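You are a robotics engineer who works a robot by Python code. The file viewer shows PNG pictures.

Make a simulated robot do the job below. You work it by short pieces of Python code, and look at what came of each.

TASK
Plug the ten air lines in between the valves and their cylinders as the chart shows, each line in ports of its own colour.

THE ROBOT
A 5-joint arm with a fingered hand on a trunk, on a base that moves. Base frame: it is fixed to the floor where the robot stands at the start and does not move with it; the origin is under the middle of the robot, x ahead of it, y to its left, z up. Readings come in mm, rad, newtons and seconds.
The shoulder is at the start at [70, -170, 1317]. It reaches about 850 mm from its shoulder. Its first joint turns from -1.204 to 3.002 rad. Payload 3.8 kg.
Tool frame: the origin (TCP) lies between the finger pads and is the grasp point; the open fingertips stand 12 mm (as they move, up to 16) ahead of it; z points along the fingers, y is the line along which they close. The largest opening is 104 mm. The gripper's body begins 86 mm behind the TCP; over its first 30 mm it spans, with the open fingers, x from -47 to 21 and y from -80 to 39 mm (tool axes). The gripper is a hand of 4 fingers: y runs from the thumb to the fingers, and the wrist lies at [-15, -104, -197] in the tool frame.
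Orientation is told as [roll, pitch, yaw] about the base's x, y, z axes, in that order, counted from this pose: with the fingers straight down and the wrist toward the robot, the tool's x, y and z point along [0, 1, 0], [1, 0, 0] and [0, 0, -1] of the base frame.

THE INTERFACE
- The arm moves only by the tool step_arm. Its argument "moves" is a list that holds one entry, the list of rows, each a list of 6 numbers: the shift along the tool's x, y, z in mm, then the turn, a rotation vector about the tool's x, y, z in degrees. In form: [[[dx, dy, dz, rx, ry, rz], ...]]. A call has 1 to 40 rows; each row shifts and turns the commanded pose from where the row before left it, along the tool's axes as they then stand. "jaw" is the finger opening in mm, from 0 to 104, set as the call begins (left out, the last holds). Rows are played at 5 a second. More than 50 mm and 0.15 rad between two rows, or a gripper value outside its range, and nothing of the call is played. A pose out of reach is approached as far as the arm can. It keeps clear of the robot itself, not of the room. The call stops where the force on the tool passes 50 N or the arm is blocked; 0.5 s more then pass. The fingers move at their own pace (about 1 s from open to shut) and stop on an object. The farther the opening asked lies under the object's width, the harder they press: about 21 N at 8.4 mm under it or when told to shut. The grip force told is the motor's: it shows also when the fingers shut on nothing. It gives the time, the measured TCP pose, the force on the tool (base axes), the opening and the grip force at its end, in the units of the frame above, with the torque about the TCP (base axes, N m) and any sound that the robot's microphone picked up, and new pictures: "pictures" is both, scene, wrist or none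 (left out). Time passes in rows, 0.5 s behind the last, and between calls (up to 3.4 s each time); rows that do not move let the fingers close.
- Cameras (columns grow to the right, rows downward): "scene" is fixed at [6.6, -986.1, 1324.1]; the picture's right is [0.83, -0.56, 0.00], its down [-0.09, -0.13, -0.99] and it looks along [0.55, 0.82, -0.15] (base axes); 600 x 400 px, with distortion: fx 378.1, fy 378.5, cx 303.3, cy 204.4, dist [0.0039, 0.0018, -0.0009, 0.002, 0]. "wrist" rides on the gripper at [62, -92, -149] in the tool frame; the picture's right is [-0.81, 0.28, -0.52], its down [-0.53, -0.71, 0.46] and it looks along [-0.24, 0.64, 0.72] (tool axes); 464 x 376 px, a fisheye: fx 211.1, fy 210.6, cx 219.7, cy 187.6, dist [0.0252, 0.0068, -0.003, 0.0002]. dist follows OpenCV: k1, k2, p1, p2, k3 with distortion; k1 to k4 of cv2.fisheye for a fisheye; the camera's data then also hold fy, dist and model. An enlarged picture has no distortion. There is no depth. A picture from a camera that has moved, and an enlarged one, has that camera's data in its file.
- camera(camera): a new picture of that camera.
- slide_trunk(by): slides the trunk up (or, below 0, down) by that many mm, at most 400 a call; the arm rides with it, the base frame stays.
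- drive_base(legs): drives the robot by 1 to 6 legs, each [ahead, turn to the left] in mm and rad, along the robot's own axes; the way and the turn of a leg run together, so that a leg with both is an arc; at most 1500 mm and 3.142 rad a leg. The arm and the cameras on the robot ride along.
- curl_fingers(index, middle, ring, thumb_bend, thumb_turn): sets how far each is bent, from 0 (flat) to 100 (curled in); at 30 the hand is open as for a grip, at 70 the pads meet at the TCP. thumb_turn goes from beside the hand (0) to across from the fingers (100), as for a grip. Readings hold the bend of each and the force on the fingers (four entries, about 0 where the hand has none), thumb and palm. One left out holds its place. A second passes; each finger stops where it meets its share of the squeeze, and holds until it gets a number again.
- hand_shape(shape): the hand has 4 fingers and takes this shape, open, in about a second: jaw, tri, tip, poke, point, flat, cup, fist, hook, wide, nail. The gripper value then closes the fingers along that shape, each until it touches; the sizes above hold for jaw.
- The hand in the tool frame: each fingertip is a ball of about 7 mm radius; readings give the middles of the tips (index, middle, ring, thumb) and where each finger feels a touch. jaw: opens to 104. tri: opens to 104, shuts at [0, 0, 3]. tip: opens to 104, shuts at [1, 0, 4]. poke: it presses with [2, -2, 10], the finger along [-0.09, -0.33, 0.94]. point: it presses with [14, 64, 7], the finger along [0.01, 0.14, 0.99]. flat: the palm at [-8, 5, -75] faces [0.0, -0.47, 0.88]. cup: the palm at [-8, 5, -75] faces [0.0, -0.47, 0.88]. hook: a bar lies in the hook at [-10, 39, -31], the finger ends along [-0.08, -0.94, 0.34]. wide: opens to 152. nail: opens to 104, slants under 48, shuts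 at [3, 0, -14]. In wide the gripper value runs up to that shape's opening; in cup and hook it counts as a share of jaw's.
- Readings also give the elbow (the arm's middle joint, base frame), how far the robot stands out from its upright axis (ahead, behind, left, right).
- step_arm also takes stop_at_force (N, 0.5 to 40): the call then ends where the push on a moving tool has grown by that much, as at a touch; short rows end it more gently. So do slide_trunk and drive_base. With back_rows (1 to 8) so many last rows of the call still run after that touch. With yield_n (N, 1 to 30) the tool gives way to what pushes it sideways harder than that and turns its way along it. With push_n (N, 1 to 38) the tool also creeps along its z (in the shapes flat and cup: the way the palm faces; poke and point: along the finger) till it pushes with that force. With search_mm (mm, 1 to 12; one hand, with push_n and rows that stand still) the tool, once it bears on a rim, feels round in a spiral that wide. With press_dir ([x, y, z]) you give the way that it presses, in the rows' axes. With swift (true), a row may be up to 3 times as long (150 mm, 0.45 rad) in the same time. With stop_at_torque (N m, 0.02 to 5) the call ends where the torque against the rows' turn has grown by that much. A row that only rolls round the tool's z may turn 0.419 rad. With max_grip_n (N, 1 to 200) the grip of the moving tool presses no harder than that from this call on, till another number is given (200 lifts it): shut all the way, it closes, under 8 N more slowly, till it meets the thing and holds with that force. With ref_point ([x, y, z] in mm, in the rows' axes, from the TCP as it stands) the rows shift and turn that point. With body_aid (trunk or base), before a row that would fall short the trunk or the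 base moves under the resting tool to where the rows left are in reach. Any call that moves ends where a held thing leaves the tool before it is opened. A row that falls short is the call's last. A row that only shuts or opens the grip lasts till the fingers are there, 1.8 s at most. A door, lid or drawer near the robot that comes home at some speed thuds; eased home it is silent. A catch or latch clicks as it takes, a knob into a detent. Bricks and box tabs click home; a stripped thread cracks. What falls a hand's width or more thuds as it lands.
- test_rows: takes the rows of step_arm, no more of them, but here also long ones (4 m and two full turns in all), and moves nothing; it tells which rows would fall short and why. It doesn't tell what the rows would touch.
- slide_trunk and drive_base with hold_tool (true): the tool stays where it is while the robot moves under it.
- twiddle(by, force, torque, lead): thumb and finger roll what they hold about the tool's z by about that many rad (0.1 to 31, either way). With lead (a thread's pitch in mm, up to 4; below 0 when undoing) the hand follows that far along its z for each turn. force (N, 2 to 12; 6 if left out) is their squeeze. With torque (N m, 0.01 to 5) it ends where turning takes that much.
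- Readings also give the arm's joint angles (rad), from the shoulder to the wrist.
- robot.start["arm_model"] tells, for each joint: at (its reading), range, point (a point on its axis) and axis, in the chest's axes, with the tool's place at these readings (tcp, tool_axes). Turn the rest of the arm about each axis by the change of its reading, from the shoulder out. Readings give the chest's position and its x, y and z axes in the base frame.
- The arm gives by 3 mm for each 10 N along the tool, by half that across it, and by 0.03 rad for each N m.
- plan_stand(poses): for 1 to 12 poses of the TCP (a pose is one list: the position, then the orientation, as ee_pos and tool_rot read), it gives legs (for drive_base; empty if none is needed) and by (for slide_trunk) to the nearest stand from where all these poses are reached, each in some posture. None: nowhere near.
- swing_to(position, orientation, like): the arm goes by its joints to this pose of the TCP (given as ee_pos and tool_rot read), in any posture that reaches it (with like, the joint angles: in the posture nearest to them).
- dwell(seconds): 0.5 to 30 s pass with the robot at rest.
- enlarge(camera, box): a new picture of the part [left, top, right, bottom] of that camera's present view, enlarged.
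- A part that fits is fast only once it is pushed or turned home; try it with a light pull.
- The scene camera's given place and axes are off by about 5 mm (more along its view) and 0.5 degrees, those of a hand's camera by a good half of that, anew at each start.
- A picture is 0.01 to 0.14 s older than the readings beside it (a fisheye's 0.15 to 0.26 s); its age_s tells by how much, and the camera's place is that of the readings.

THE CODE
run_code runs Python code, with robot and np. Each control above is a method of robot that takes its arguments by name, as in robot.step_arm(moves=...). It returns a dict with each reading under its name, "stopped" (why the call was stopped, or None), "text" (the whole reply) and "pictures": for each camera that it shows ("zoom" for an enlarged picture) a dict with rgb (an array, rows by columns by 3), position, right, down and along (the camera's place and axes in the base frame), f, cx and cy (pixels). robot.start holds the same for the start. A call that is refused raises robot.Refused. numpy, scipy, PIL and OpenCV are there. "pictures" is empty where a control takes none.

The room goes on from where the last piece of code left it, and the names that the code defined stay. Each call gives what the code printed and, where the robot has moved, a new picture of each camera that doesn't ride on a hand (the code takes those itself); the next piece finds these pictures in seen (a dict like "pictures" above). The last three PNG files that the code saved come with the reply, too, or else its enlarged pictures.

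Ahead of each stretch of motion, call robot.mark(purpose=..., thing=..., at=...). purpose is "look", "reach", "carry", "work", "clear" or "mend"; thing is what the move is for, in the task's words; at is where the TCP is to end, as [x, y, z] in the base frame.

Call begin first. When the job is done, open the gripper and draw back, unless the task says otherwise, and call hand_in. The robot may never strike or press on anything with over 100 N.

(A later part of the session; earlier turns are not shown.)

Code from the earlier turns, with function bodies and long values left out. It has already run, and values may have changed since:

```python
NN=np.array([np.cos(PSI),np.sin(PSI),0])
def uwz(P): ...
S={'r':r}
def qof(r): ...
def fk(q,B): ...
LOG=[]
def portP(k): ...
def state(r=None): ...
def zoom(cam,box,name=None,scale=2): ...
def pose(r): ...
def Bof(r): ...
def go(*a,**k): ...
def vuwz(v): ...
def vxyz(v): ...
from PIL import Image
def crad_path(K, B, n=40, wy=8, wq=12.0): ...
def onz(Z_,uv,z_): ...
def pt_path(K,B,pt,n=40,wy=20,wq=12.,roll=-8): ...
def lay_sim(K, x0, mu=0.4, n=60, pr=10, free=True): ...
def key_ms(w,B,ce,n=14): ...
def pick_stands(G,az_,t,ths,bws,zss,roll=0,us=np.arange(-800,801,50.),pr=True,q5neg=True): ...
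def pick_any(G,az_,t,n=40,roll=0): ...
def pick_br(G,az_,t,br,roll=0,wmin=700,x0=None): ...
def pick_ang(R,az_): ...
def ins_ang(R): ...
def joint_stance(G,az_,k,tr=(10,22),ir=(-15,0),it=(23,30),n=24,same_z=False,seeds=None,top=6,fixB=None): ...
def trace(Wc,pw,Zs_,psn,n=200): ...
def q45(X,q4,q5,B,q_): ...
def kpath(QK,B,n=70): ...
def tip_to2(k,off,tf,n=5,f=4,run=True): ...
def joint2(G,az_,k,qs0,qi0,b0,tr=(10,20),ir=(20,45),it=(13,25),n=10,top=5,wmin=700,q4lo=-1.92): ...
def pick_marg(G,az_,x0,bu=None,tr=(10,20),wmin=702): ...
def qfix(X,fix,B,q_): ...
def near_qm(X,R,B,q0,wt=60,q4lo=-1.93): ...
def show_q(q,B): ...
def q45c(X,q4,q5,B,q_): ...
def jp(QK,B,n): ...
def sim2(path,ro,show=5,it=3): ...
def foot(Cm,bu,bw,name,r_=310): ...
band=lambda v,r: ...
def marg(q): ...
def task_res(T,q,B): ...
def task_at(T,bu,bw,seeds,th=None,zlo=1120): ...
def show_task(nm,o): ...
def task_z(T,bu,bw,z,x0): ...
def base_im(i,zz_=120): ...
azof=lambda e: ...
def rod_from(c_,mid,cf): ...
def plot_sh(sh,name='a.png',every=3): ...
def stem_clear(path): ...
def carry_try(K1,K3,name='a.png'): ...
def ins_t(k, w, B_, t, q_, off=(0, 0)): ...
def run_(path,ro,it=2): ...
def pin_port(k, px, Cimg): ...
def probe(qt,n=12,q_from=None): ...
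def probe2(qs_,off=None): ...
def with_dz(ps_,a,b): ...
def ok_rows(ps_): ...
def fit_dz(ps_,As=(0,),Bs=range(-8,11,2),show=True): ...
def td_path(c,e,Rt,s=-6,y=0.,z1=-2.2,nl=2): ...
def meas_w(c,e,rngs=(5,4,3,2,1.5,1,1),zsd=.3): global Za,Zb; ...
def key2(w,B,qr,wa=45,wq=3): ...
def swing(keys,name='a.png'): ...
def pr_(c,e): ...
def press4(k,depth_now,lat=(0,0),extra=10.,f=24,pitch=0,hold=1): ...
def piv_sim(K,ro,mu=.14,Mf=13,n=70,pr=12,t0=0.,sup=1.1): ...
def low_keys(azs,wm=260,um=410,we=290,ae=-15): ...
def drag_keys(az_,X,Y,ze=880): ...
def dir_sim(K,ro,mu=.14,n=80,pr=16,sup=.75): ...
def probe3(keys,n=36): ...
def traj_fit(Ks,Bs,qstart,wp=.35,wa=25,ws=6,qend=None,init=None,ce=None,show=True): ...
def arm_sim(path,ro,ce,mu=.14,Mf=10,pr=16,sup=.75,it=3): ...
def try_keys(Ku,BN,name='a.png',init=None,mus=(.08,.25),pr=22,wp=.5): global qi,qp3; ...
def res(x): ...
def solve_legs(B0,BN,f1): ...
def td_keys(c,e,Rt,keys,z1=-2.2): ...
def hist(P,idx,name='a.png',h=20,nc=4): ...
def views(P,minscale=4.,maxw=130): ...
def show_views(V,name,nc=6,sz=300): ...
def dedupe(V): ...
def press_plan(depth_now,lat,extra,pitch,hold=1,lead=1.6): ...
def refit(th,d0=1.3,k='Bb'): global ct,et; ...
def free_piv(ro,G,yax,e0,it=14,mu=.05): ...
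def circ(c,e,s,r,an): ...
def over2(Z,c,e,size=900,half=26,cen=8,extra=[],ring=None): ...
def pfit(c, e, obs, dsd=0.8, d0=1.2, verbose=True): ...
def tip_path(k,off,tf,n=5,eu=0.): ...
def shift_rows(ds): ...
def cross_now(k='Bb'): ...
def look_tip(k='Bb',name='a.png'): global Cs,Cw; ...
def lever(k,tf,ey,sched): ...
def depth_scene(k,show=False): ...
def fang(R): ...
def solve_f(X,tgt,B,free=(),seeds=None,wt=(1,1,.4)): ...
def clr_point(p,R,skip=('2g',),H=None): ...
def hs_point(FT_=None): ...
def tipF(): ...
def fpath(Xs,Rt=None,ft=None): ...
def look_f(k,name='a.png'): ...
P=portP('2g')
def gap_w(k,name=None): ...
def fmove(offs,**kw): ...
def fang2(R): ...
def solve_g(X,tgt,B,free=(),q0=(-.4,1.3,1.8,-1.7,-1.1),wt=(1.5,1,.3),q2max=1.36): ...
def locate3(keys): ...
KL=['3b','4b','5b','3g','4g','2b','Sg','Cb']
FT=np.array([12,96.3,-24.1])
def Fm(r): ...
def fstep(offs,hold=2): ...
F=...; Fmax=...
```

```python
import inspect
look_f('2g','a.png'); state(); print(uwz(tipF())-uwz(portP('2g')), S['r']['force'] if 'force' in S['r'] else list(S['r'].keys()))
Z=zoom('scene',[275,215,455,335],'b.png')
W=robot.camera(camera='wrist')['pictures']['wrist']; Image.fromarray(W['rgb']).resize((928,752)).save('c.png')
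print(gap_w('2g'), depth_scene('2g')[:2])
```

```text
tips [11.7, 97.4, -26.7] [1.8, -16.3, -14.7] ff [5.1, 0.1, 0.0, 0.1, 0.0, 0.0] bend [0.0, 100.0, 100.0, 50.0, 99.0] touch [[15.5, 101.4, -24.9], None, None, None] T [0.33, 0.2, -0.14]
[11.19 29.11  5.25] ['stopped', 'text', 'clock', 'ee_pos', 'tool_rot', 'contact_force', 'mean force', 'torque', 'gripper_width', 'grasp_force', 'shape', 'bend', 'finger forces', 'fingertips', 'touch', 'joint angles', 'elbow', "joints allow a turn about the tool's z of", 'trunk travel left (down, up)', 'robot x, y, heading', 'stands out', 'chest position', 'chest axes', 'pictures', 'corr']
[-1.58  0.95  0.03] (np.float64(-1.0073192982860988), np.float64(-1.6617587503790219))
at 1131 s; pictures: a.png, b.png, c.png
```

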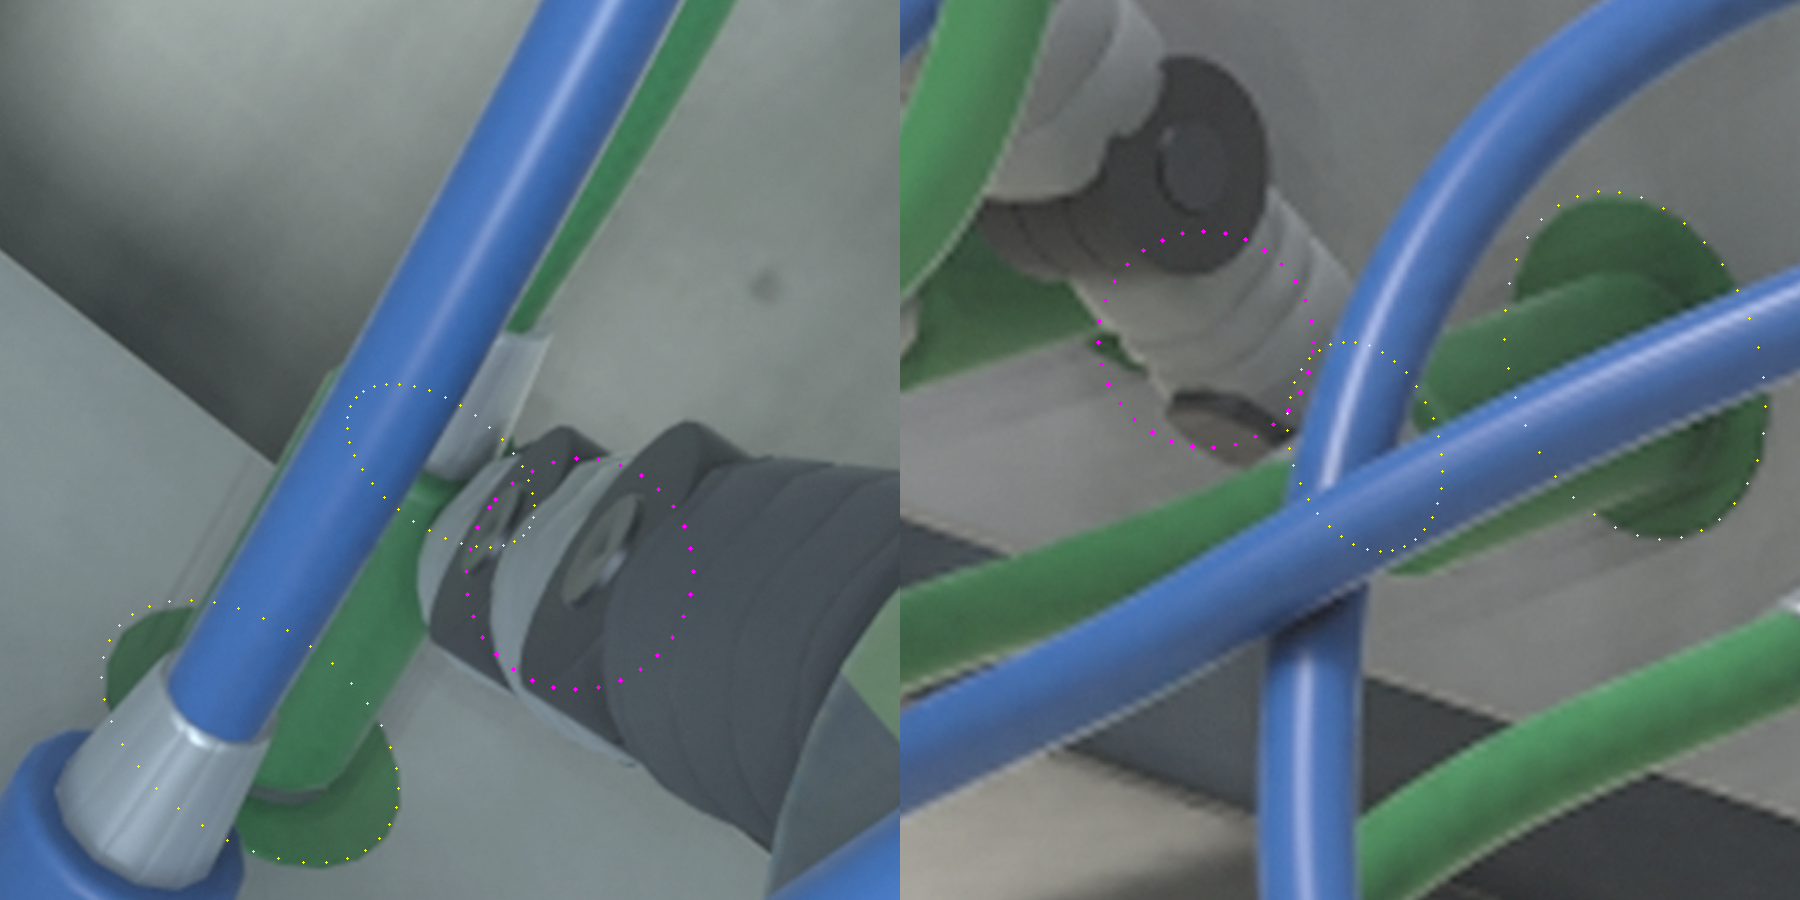

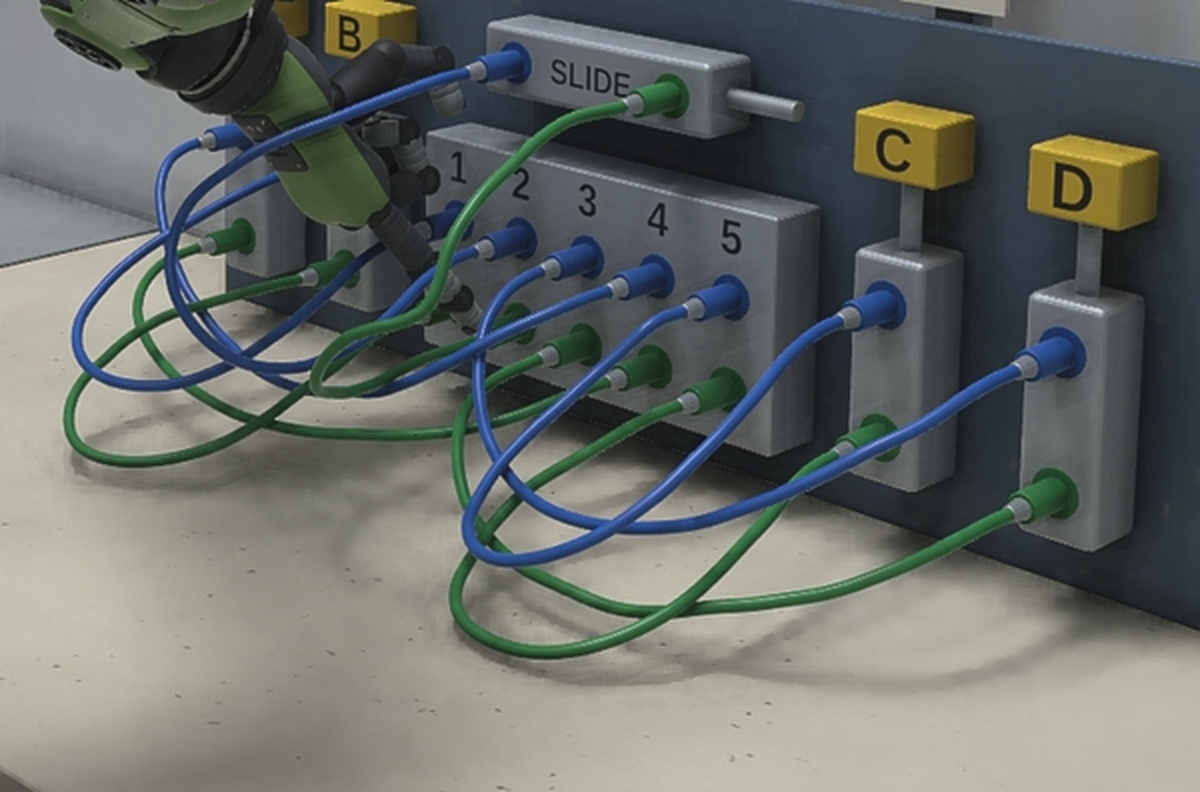

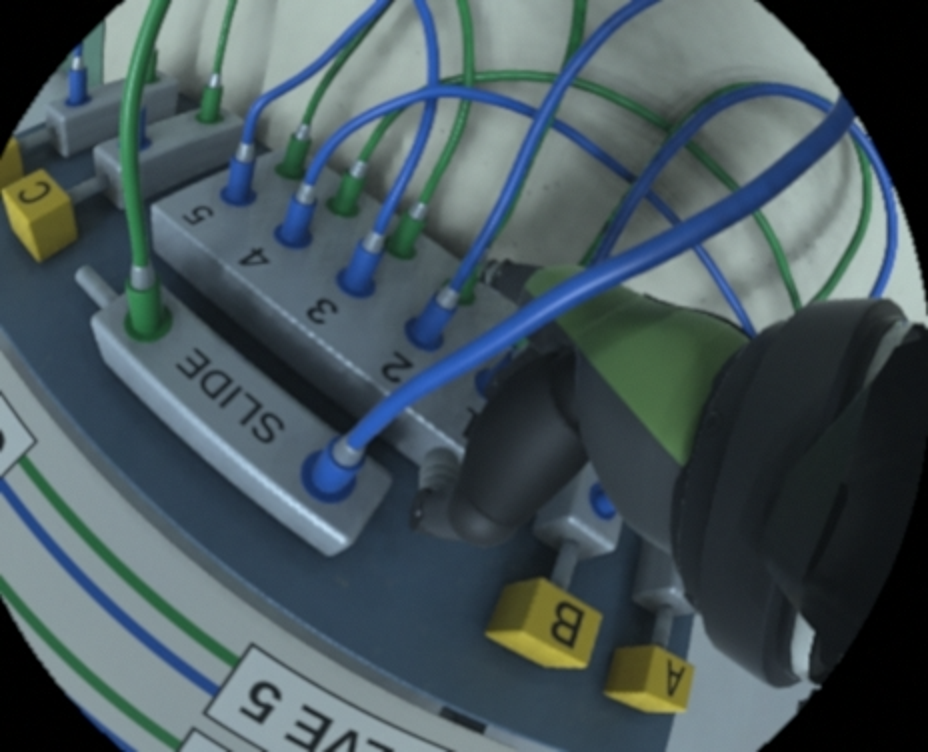

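```python
P=portP('2g')
for i,r in enumerate(LOG[-22:]):
    p,R=pose(r); t=np.array(r['fingertips'][0]); X=p+R@t
    tc=(r.get('touch') or [None])[0]
    d=None if tc is None else np.round(vuwz(R@(np.array(tc)-t)),1)
    print(i-22,round(r['clock'],1),'ball',np.round(uwz(X)-uwz(P),1),'rigid',np.round(uwz(p+R@FT)-uwz(P),1),'tip',t,'F',np.round(Fm(r),1),'ff',r['finger forces'][0],'touchdir',d,r['stopped'] and r['stopped'][:30])
p,R=pose(S['r']); print('tool axes in uwz',[np.round(vuwz(R[:,i]),2) for i in range(3)], FT)
```

```text
-22 1088.2 ball [123.9  31.   59.9] rigid [37.3 23.4 61.3] tip [  2.8  10.6 -13.2] F [ 0.5  5.3 -2. ] ff 13.0 touchdir [3.4 0.4 1.8] None
-21 1089.7 ball [122.2  28.1  64.2] rigid [36.3 21.3 65.9] tip [  3.5  11.3 -12.8] F [ 0.7  2.6 -1.5] ff 12.3 touchdir [3.9 1.  0.7] None
-20 1091.6 ball [123.6  13.1  62.4] rigid [37.9  5.1 60.7] tip [  3.5  11.3 -12.8] F [-0.3 19.5  0.3] ff 21.3 touchdir [ 3.8  0.2 -0. ] None
-19 1092.6 ball [123.6  14.3  65.1] rigid [37.8  6.6 65.8] tip [  3.5  11.3 -12.8] F [ 0.5 -7.7 -2. ] ff 19.0 touchdir [ 4.5 -0.4 -0.4] None
-18 1096.0 ball [119.4  51.1 106.9] rigid [ 38.7  45.8 114.5] tip [  3.1  16.3 -13.3] F [-0.2  0.2  0.5] ff 0.0 touchdir None None
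-17 1104.6 ball [ 71.7  71.4 172.2] rigid [41.1 74.6 97. ] tip [  3.1  16.3 -13.3] F [ 0.4 -0.1  0.8] ff 0.0 touchdir None None
-16 1105.9 ball [ 59.7  60.9 150. ] rigid [40.9 74.6 97.2] tip [ 7.8 42.  -5.1] F [ 0.2 -0.5 -0.3] ff 0.0 touchdir None None
-15 1107.4 ball [ 46.5  67.4 110.4] rigid [40.9 74.6 97.1] tip [ 10.   82.7 -15.6] F [0.4 0.2 0.2] ff 0.1 touchdir None None
-14 1108.4 ball [39.6 74.2 98.2] rigid [39.1 75.1 97. ] tip [ 11.8  95.1 -23.1] F [ 0.3 -0.  -0.2] ff 0.1 touchdir None None
-13 1113.0 ball [ 9.7 43.3 10.6] rigid [10.6 43.7 10.9] tip [ 12.8  96.8 -23.7] F [-0.9 -0.1 -0.4] ff 0.0 touchdir None None
-12 1115.0 ball [10.5 31.7  8.4] rigid [10.  30.7  7.9] tip [ 11.7  95.8 -25.1] F [-0.5 -0.1 -0.1] ff 0.1 touchdir None None
-11 1116.5 ball [ 9.2 32.7  4.3] rigid [ 8.9 31.3  5.4] tip [ 11.6  97.3 -25.5] F [0.7 1.6 0.5] ff 2.1 touchdir [-6.3 -1.3 -3. ] None
-10 1118.2 ball [ 9.8 23.7  2.3] rigid [ 6.7 24.8  2.6] tip [  8.8  96.2 -23.3] F [ 3.  -0.   1.3] ff 2.9 touchdir [-5.3  1.8 -1.6] None
-9 1120.1 ball [ 4.1 35.8 15. ] rigid [ 3.9 35.1 16.1] tip [ 11.6  97.3 -24.8] F [ 0.1 -0.  -0.2] ff 0.1 touchdir None None
-8 1121.8 ball [ 4.8 32.7 11.9] rigid [ 4.8 32.7 11.9] tip [ 12.   96.3 -24.1] F [-0.5 -0.1 -0.6] ff 0.0 touchdir None None
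-7 1123.6 ball [ 5.3 35.6  8.2] rigid [ 4.6 34.2  8.5] tip [ 11.4  96.4 -25.6] F [-0.1  0.4  2.1] ff 1.7 touchdir [-3.6 -2.2 -7.6] stopped in row 6: the force on
-6 1125.4 ball [ 9.6 32.   1.9] rigid [ 5.8 30.9  3.5] tip [  8.1  97.1 -25.6] F [ 1.2 -0.2 -0.6] ff 1.0 touchdir [-5.  -0.2 -1.8] stopped in row 6: the force on
-5 1126.5 ball [10.8 30.7  4.6] rigid [ 6.3 29.3  7.4] tip [  7.2  98.2 -26. ] F [ 3.  -0.  -0.4] ff 2.6 touchdir [-6.5 -0.1 -3.5] None
-4 1127.6 ball [ 7.8 32.8  4. ] rigid [ 8.4 31.2  4. ] tip [ 12.8  96.4 -25.6] F [ 4.3  3.4 -1. ] ff 5.2 touchdir [-5.1 -2.2 -5.5] None
-3 1128.7 ball [ 8.9 31.7  4.1] rigid [ 8.9 27.8  6.5] tip [ 12.   98.7 -28.1] F [ 3.9  1.3 -1. ] ff 4.5 touchdir [-5.3 -0.9 -5.2] None
-2 1129.8 ball [10.9 31.9  3.4] rigid [ 8.6 27.8  5.8] tip [  9.7  98.3 -28.5] F [1.3 1.3 0.8] ff 2.7 touchdir [-5.7 -2.6 -2.9] None
-1 1130.9 ball [11.2 29.1  5.2] rigid [10.8 26.6  6.4] tip [ 11.7  97.4 -26.7] F [4.4 1.1 2.6] ff 5.1 touchdir [-4.6 -1.4 -3.2] None
tool axes in uwz [array([-0.98,  0.1 ,  0.18]), array([-0.18, -0.  , -0.98]), array([-0.1 , -0.99,  0.02])] [ 12.   96.3 -24.1]
at 1131 s; pictures: none, as the robot has not moved
```

```python
P=portP('2g')
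robot.mark(purpose='mend',thing='green plug in valve 2',at=[float(x) for x in pose(S['r'])[0]+vxyz([-7.3,7,2.5])])
def rep():
    r=S['r']; p,R=pose(r); t=np.array(r['fingertips'][0]); tc=(r.get('touch') or [None])[0]
    d=None if tc is None else np.round(vuwz(R@(np.array(tc)-t)),1)
    print('   ball',np.round(uwz(p+R@t)-uwz(P),1),'rigid',np.round(uwz(p+R@FT)-uwz(P),1),'touchdir',d,'meanF',None if r.get('mean force') is None else np.round(vuwz(np.array(r['mean force'],float)),1))
r,F=fstep([(0,4,1.5),(-2,8,5),(-5.5,9,6),(-7,8,5),(-7.2,7.3,3.6),(-7.2,7,2.6)],hold=3); rep()
look_f('2g','a.png')
```

```text
F [ 1.5 -1.3  1.6] ff 0.2 tip [12.3, 100.2, -28.3] touch [7.9, 106.1, -29.0]  
   ball [-1.4 35.5  7.9] rigid [-0.7 31.3 11.8] touchdir [ 3.2  0.1 -6.7] meanF [0.3 0.5 0.6]
at 1133 s; pictures: scene, a.png
```

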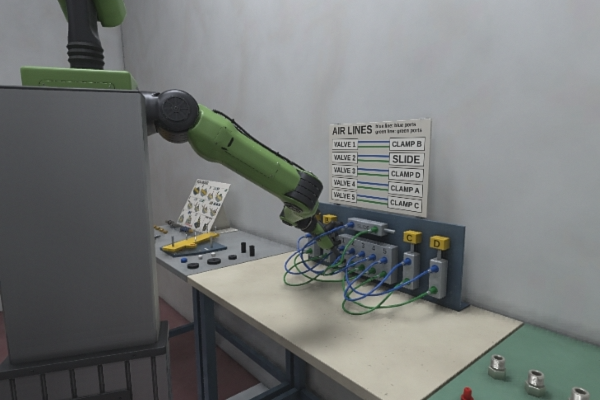

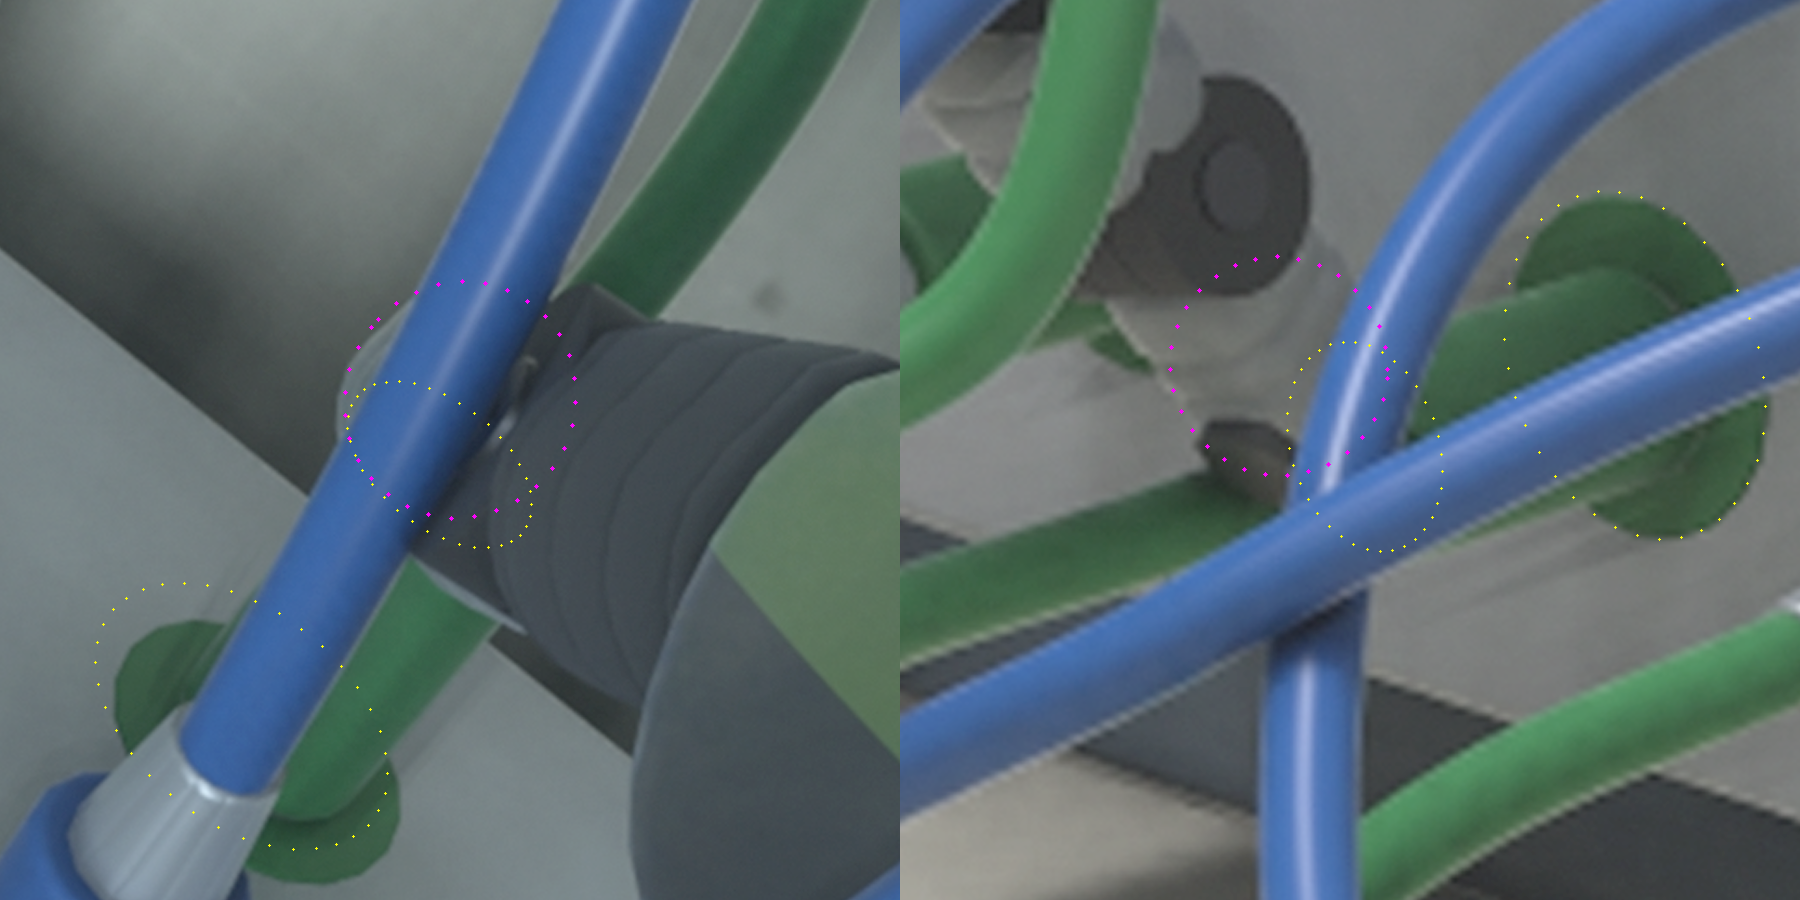

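```python
robot.mark(purpose='work',thing='green plug in valve 2',at=[float(x) for x in pose(S['r'])[0]+vxyz([0,-12,0])])
r,F=fstep([(0.3,-1.7,-0.4),(0.5,-3.4,-0.8)],hold=3); rep()
look_f('2g','a.png')
```

```text
F [ 0.1 -0.   4.3] ff 1.9 tip [11.7, 100.9, -30.3] touch [8.8, 106.8, -31.5]  
   ball [-0.3 34.6  6. ] rigid [-0.2 28.5 10.7] touchdir [ 1.7  0.8 -6.4] meanF [-0.4  0.7  3.5]
at 1134 s; pictures: scene, a.png
```

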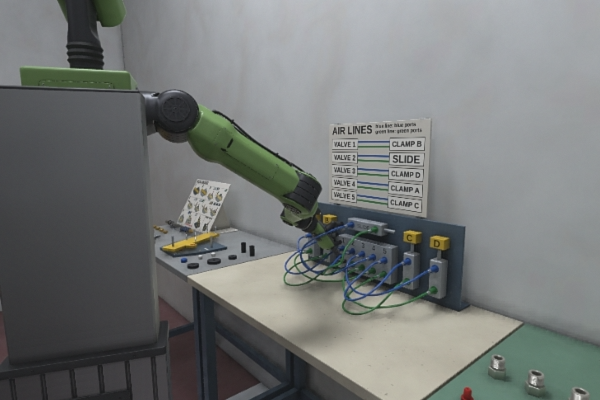

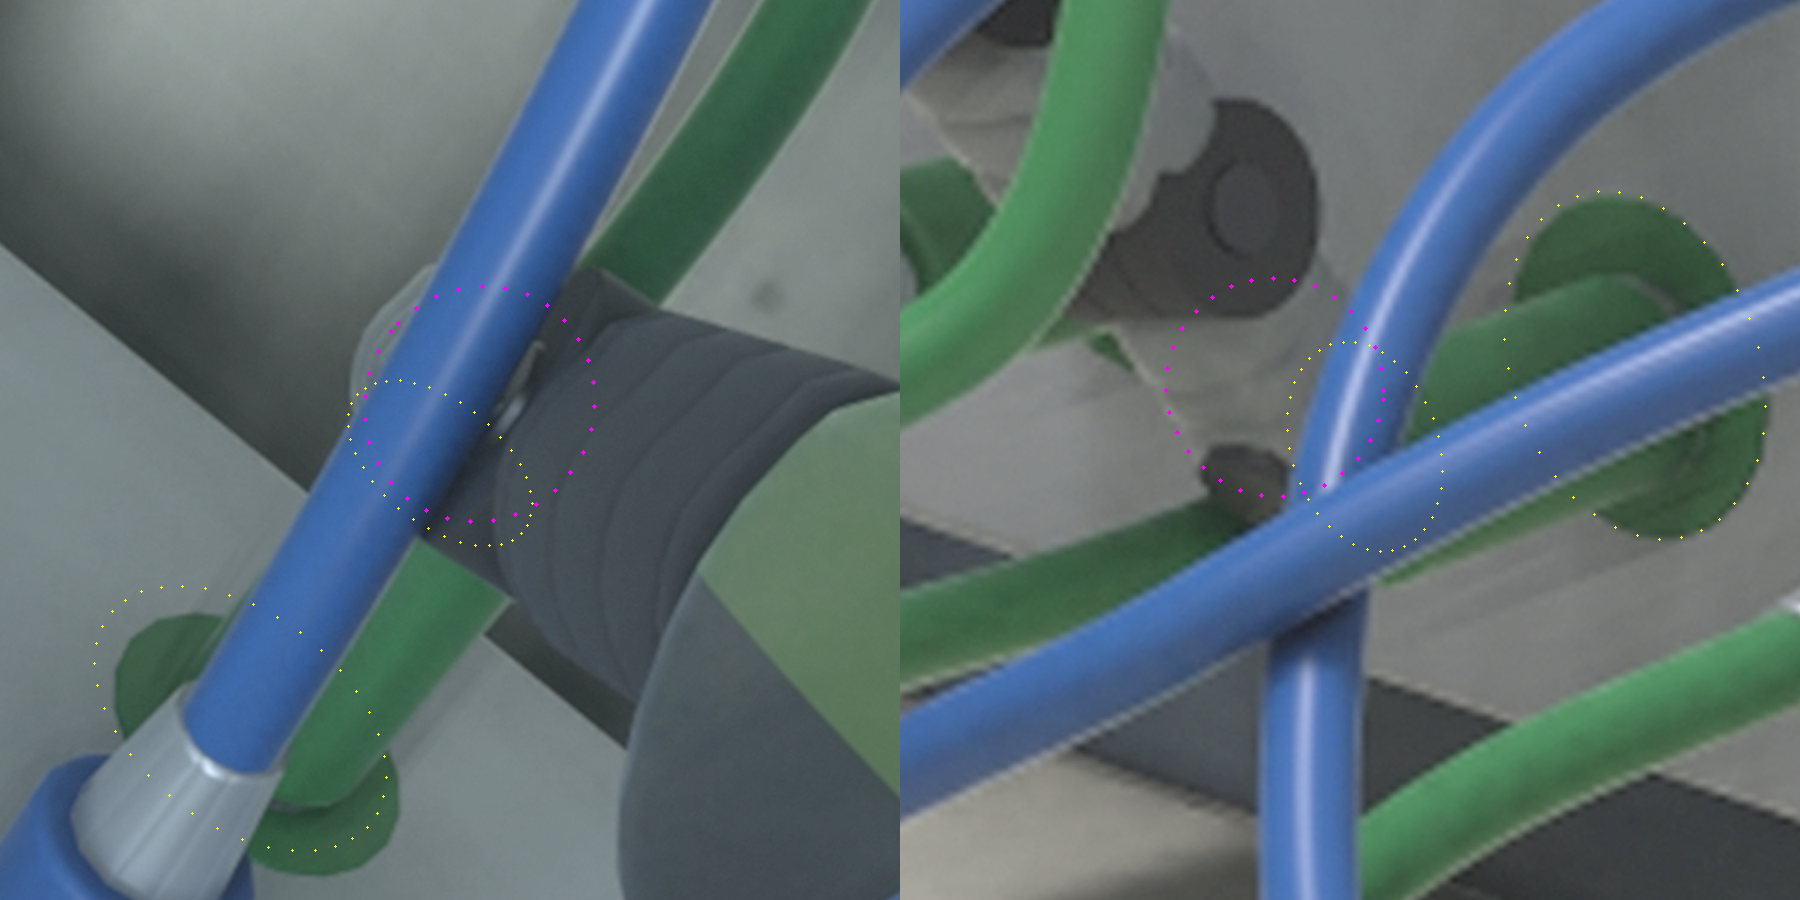

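```python
r,F=fstep([(0.1,-1.8,0.3),(0.2,-3.6,0.6)],hold=3); rep()
look_f('2g','a.png')
```

```text
F [-4.3  8.5  6.3] ff 10.2 tip [13.4, 97.7, -25.8] touch [10.8, 105.1, -25.9]  stopped in row 5: the held thing left the tool; the commanded pose is now the measured one
   ball [ 0.2 36.4  3.8] rigid [ 1.7 34.5  4.9] touchdir [ 0.8 -0.  -7.8] meanF [-0.5  2.4  4.1]
at 1136 s; pictures: scene, a.png
```

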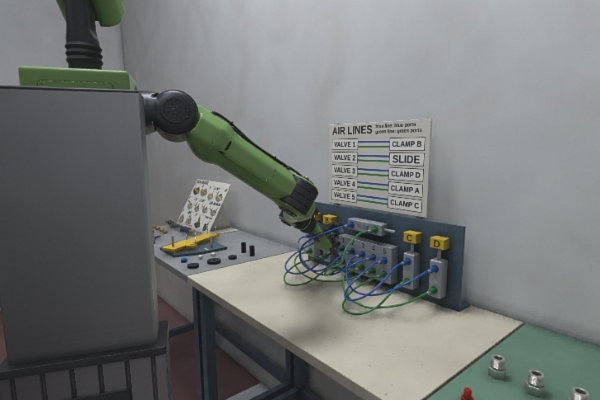

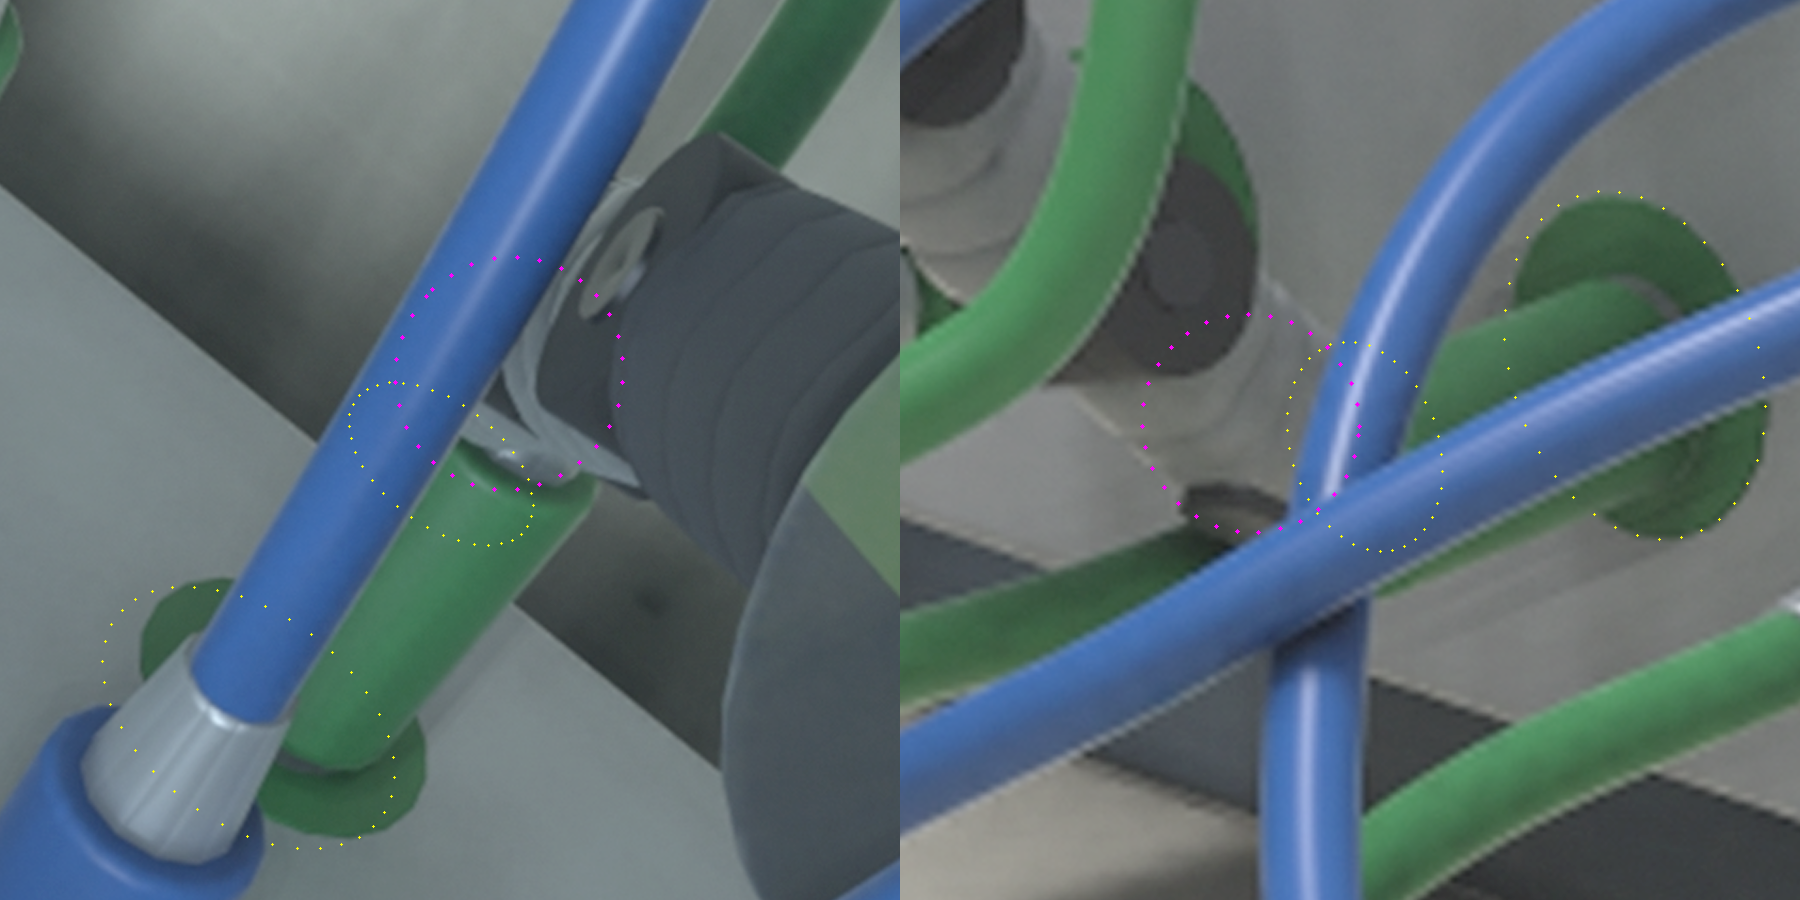

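```python
for r in LOG[-7:]:
    p,R=pose(r); print(round(r['clock'],1),'tcp',np.round(uwz(p),1),'z-axis',np.round(vuwz(R[:,2]),3),'x',np.round(vuwz(R[:,0]),3),'q',np.round(qof(r),3),'chest',r['chest position'],'tip',r['fingertips'][0],'bend',r['bend'][0],'T',r['torque'])
print(S['r']['text'])
```

```text
1127.6 tcp [  81.1    6.3 1003.6] z-axis [-0.1  -0.99  0.02] x [-0.98  0.1   0.18] q [-0.22  0.99  1.44 -1.18 -1.7 ] chest [76.0, -115.5, 1386.2] tip [12.8, 96.4, -25.6] bend 0.0 T [0.41, 0.28, -0.19]
1128.7 tcp [  81.8    3.3 1006.1] z-axis [-0.1  -0.99  0.03] x [-0.98  0.1   0.18] q [-0.21  0.99  1.44 -1.18 -1.71] chest [76.3, -115.5, 1386.2] tip [12.0, 98.7, -28.1] bend 0.0 T [0.43, 0.14, -0.14]
1129.8 tcp [  82.1    2.8 1005.1] z-axis [-0.1  -0.99  0.02] x [-0.98  0.1   0.19] q [-0.2   0.99  1.42 -1.18 -1.72] chest [76.0, -116.0, 1386.2] tip [9.7, 98.3, -28.5] bend 0.0 T [0.17, 0.18, -0.07]
1130.9 tcp [  83.7    1.8 1005.9] z-axis [-0.1  -0.99  0.02] x [-0.98  0.1   0.18] q [-0.2   0.99  1.42 -1.17 -1.73] chest [75.8, -116.7, 1387.1] tip [11.7, 97.4, -26.7] bend 0.0 T [0.33, 0.2, -0.14]
1133.2 tcp [  74.2    7.9 1011.1] z-axis [-0.1  -0.99  0.04] x [-0.97  0.1   0.2 ] q [-0.27  1.02  1.48 -1.2  -1.67] chest [77.0, -117.4, 1387.2] tip [12.3, 100.2, -28.3] bend 0.0 T [0.0, -0.04, -0.02]
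1134.3 tcp [  75.     4.5 1009.8] z-axis [-0.1  -0.99  0.03] x [-0.97  0.1   0.2 ] q [-0.24  1.01  1.45 -1.19 -1.7 ] chest [74.0, -118.2, 1385.8] tip [11.7, 100.9, -30.3] bend 0.0 T [-0.21, 0.17, -0.02]
1135.7 tcp [  78.6    7.7 1002.5] z-axis [-0.11 -0.99  0.01] x [-0.97  0.1   0.23] q [-0.19  0.97  1.42 -1.21 -1.77] chest [74.1, -118.2, 1385.9] tip [13.4, 97.7, -25.8] bend 0.0 T [-0.6, 0.97, -0.19]
clock: 1135.7
ee_pos: [854.1, 10.5, 1005.7]
tool_rot: [1.611, 1.341, -1.529]
contact_force: [-8.0, -5.2, 6.3]
mean force: [-2.38, -0.74, 4.07]
torque: [-0.6, 0.97, -0.19]
gripper_width: 101.2
grasp_force: 5.2
shape: fingers
bend: [0.0, 100.0, 100.0, 50.0, 99.0]
finger forces: [10.2, 0.1, 0.1, 0.0, 0.0, 0.0]
fingertips: [[13.4, 97.7, -25.8], [-9.8, -6.5, -57.0], [-24.7, -8.7, -62.2], [1.8, -16.3, -14.7]]
touch: [[10.8, 105.1, -25.9], -, -, -]
joint angles: [-0.194, 0.974, 0.0, 1.421, 0.0, -1.208, -1.766]
elbow: [522.3, -188.1, 1195.6]
joints allow a turn about the tool's z of: [0.0, 0.0]
trunk travel left (down, up): [-839.0, 101.0]
robot x, y, heading: [75.3, -117.1, 1.283]
stands out: [372.0, 272.0, 309.0, 706.0]
chest position: [74.1, -118.2, 1385.9]
chest axes: [[0.2859, 0.9583, 0.0013], [-0.9583, 0.2859, -0.0018], [-0.0021, -0.0008, 1.0]]
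stopped in row 5: the held thing left the tool; the commanded pose is now the measured one
at 1136 s; pictures: none, as the robot has not moved
```

```python
r=robot.dwell(seconds=0.5); S['r']=r; LOG.append(r); print(np.round(Fm(r),1),r['finger forces'],r['fingertips'][0],r['joint angles'],r['chest position'],r['torque']); rep()
look_f('2g','a.png')
B=Bof(r); q=qof(r)
def tipq(q): 
    p,R=fk(q,B); return uwz(p+R@FT)
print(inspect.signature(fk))
J=np.array([(tipq(q+np.eye(5)[i]*1e-4)-tipq(q))/1e-4 for i in range(5)]); print(np.round(J))
```

```text
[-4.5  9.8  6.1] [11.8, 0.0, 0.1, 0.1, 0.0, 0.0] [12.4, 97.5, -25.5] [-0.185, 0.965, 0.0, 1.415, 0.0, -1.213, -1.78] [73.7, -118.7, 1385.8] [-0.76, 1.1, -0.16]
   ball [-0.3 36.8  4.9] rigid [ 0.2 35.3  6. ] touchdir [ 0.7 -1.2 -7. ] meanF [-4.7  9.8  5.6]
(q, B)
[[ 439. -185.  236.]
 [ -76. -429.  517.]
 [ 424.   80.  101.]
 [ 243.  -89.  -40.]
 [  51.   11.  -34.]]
at 1136 s; pictures: scene, a.png
```

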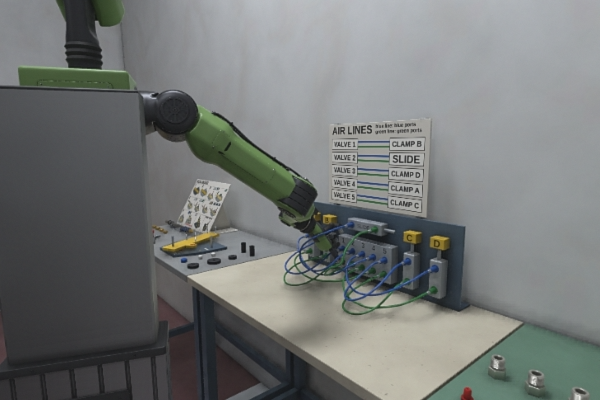

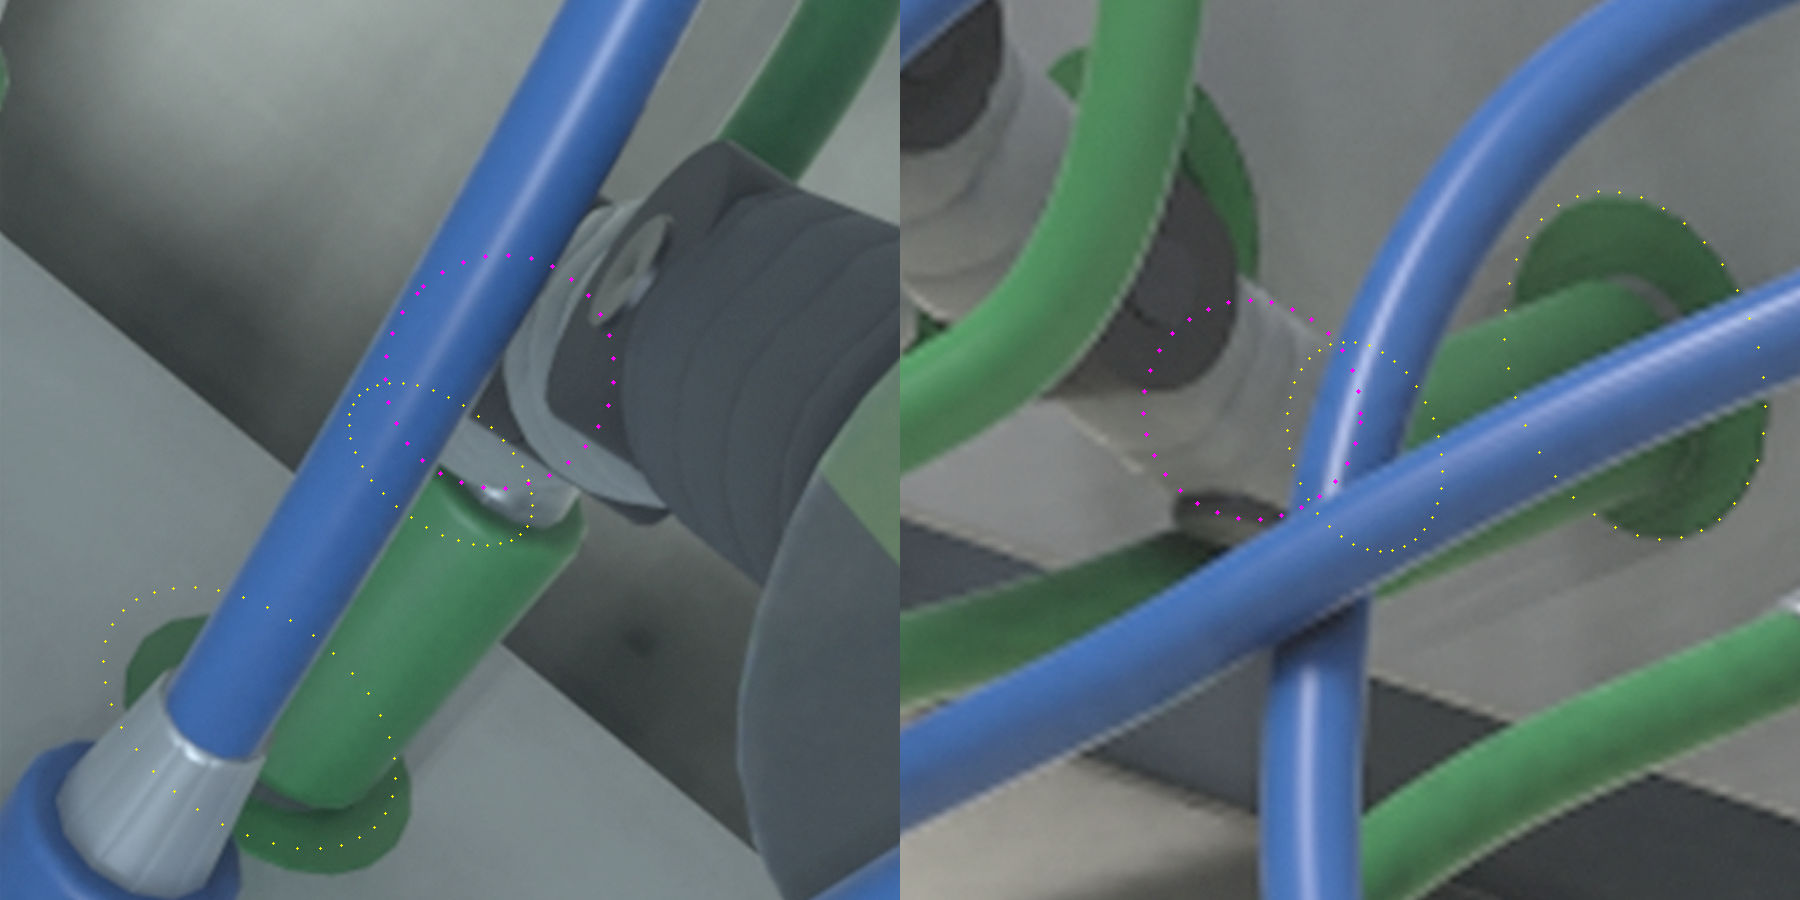

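```python
r,F=fstep([(-0.4,-1.5,0.0),(-0.8,-3.0,0.0)],hold=3); rep()
look_f('2g','a.png')
```

```text
F [-4.7 11.8  8.7] ff 14.5 tip [12.6, 98.1, -27.3] touch [10.2, 104.4, -26.1]  
   ball [ 1.  37.7  2.7] rigid [ 1.7 34.4  4.3] touchdir [ 0.7 -1.3 -6.7] meanF [-4.2  9.5  9. ]
at 1138 s; pictures: scene, a.png
```

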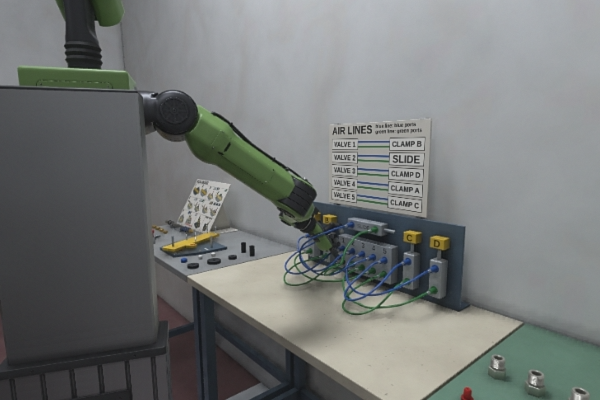

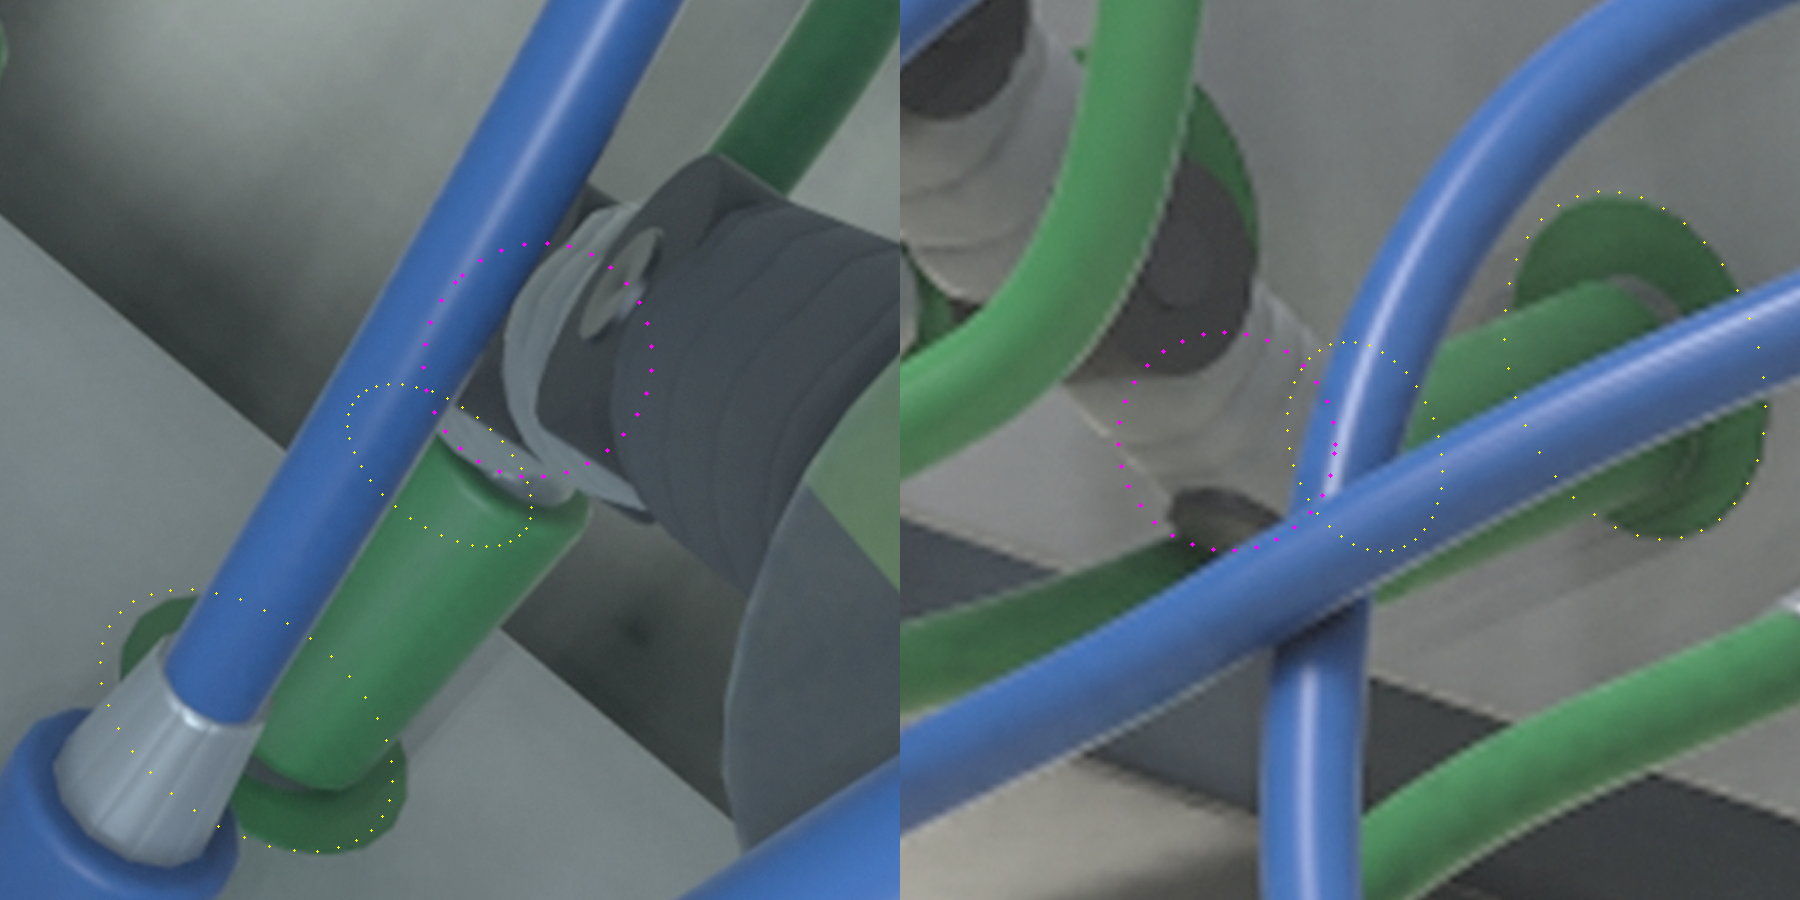

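```python
r,F=fstep([(-0.5,-1.2,1.4),(-1.0,-2.5,2.8)],hold=3); rep()
look_f('2g','a.png')
```

```text
F [-5.  12.5  7.2] ff 15.5 tip [12.6, 98.1, -27.3] touch [9.5, 104.8, -26.3]  
   ball [ 1.9 37.2  2.4] rigid [ 2.5 33.9  4. ] touchdir [ 1.3 -1.1 -7.3] meanF [-5.1 12.7  6.6]
at 1139 s; pictures: scene, a.png
```

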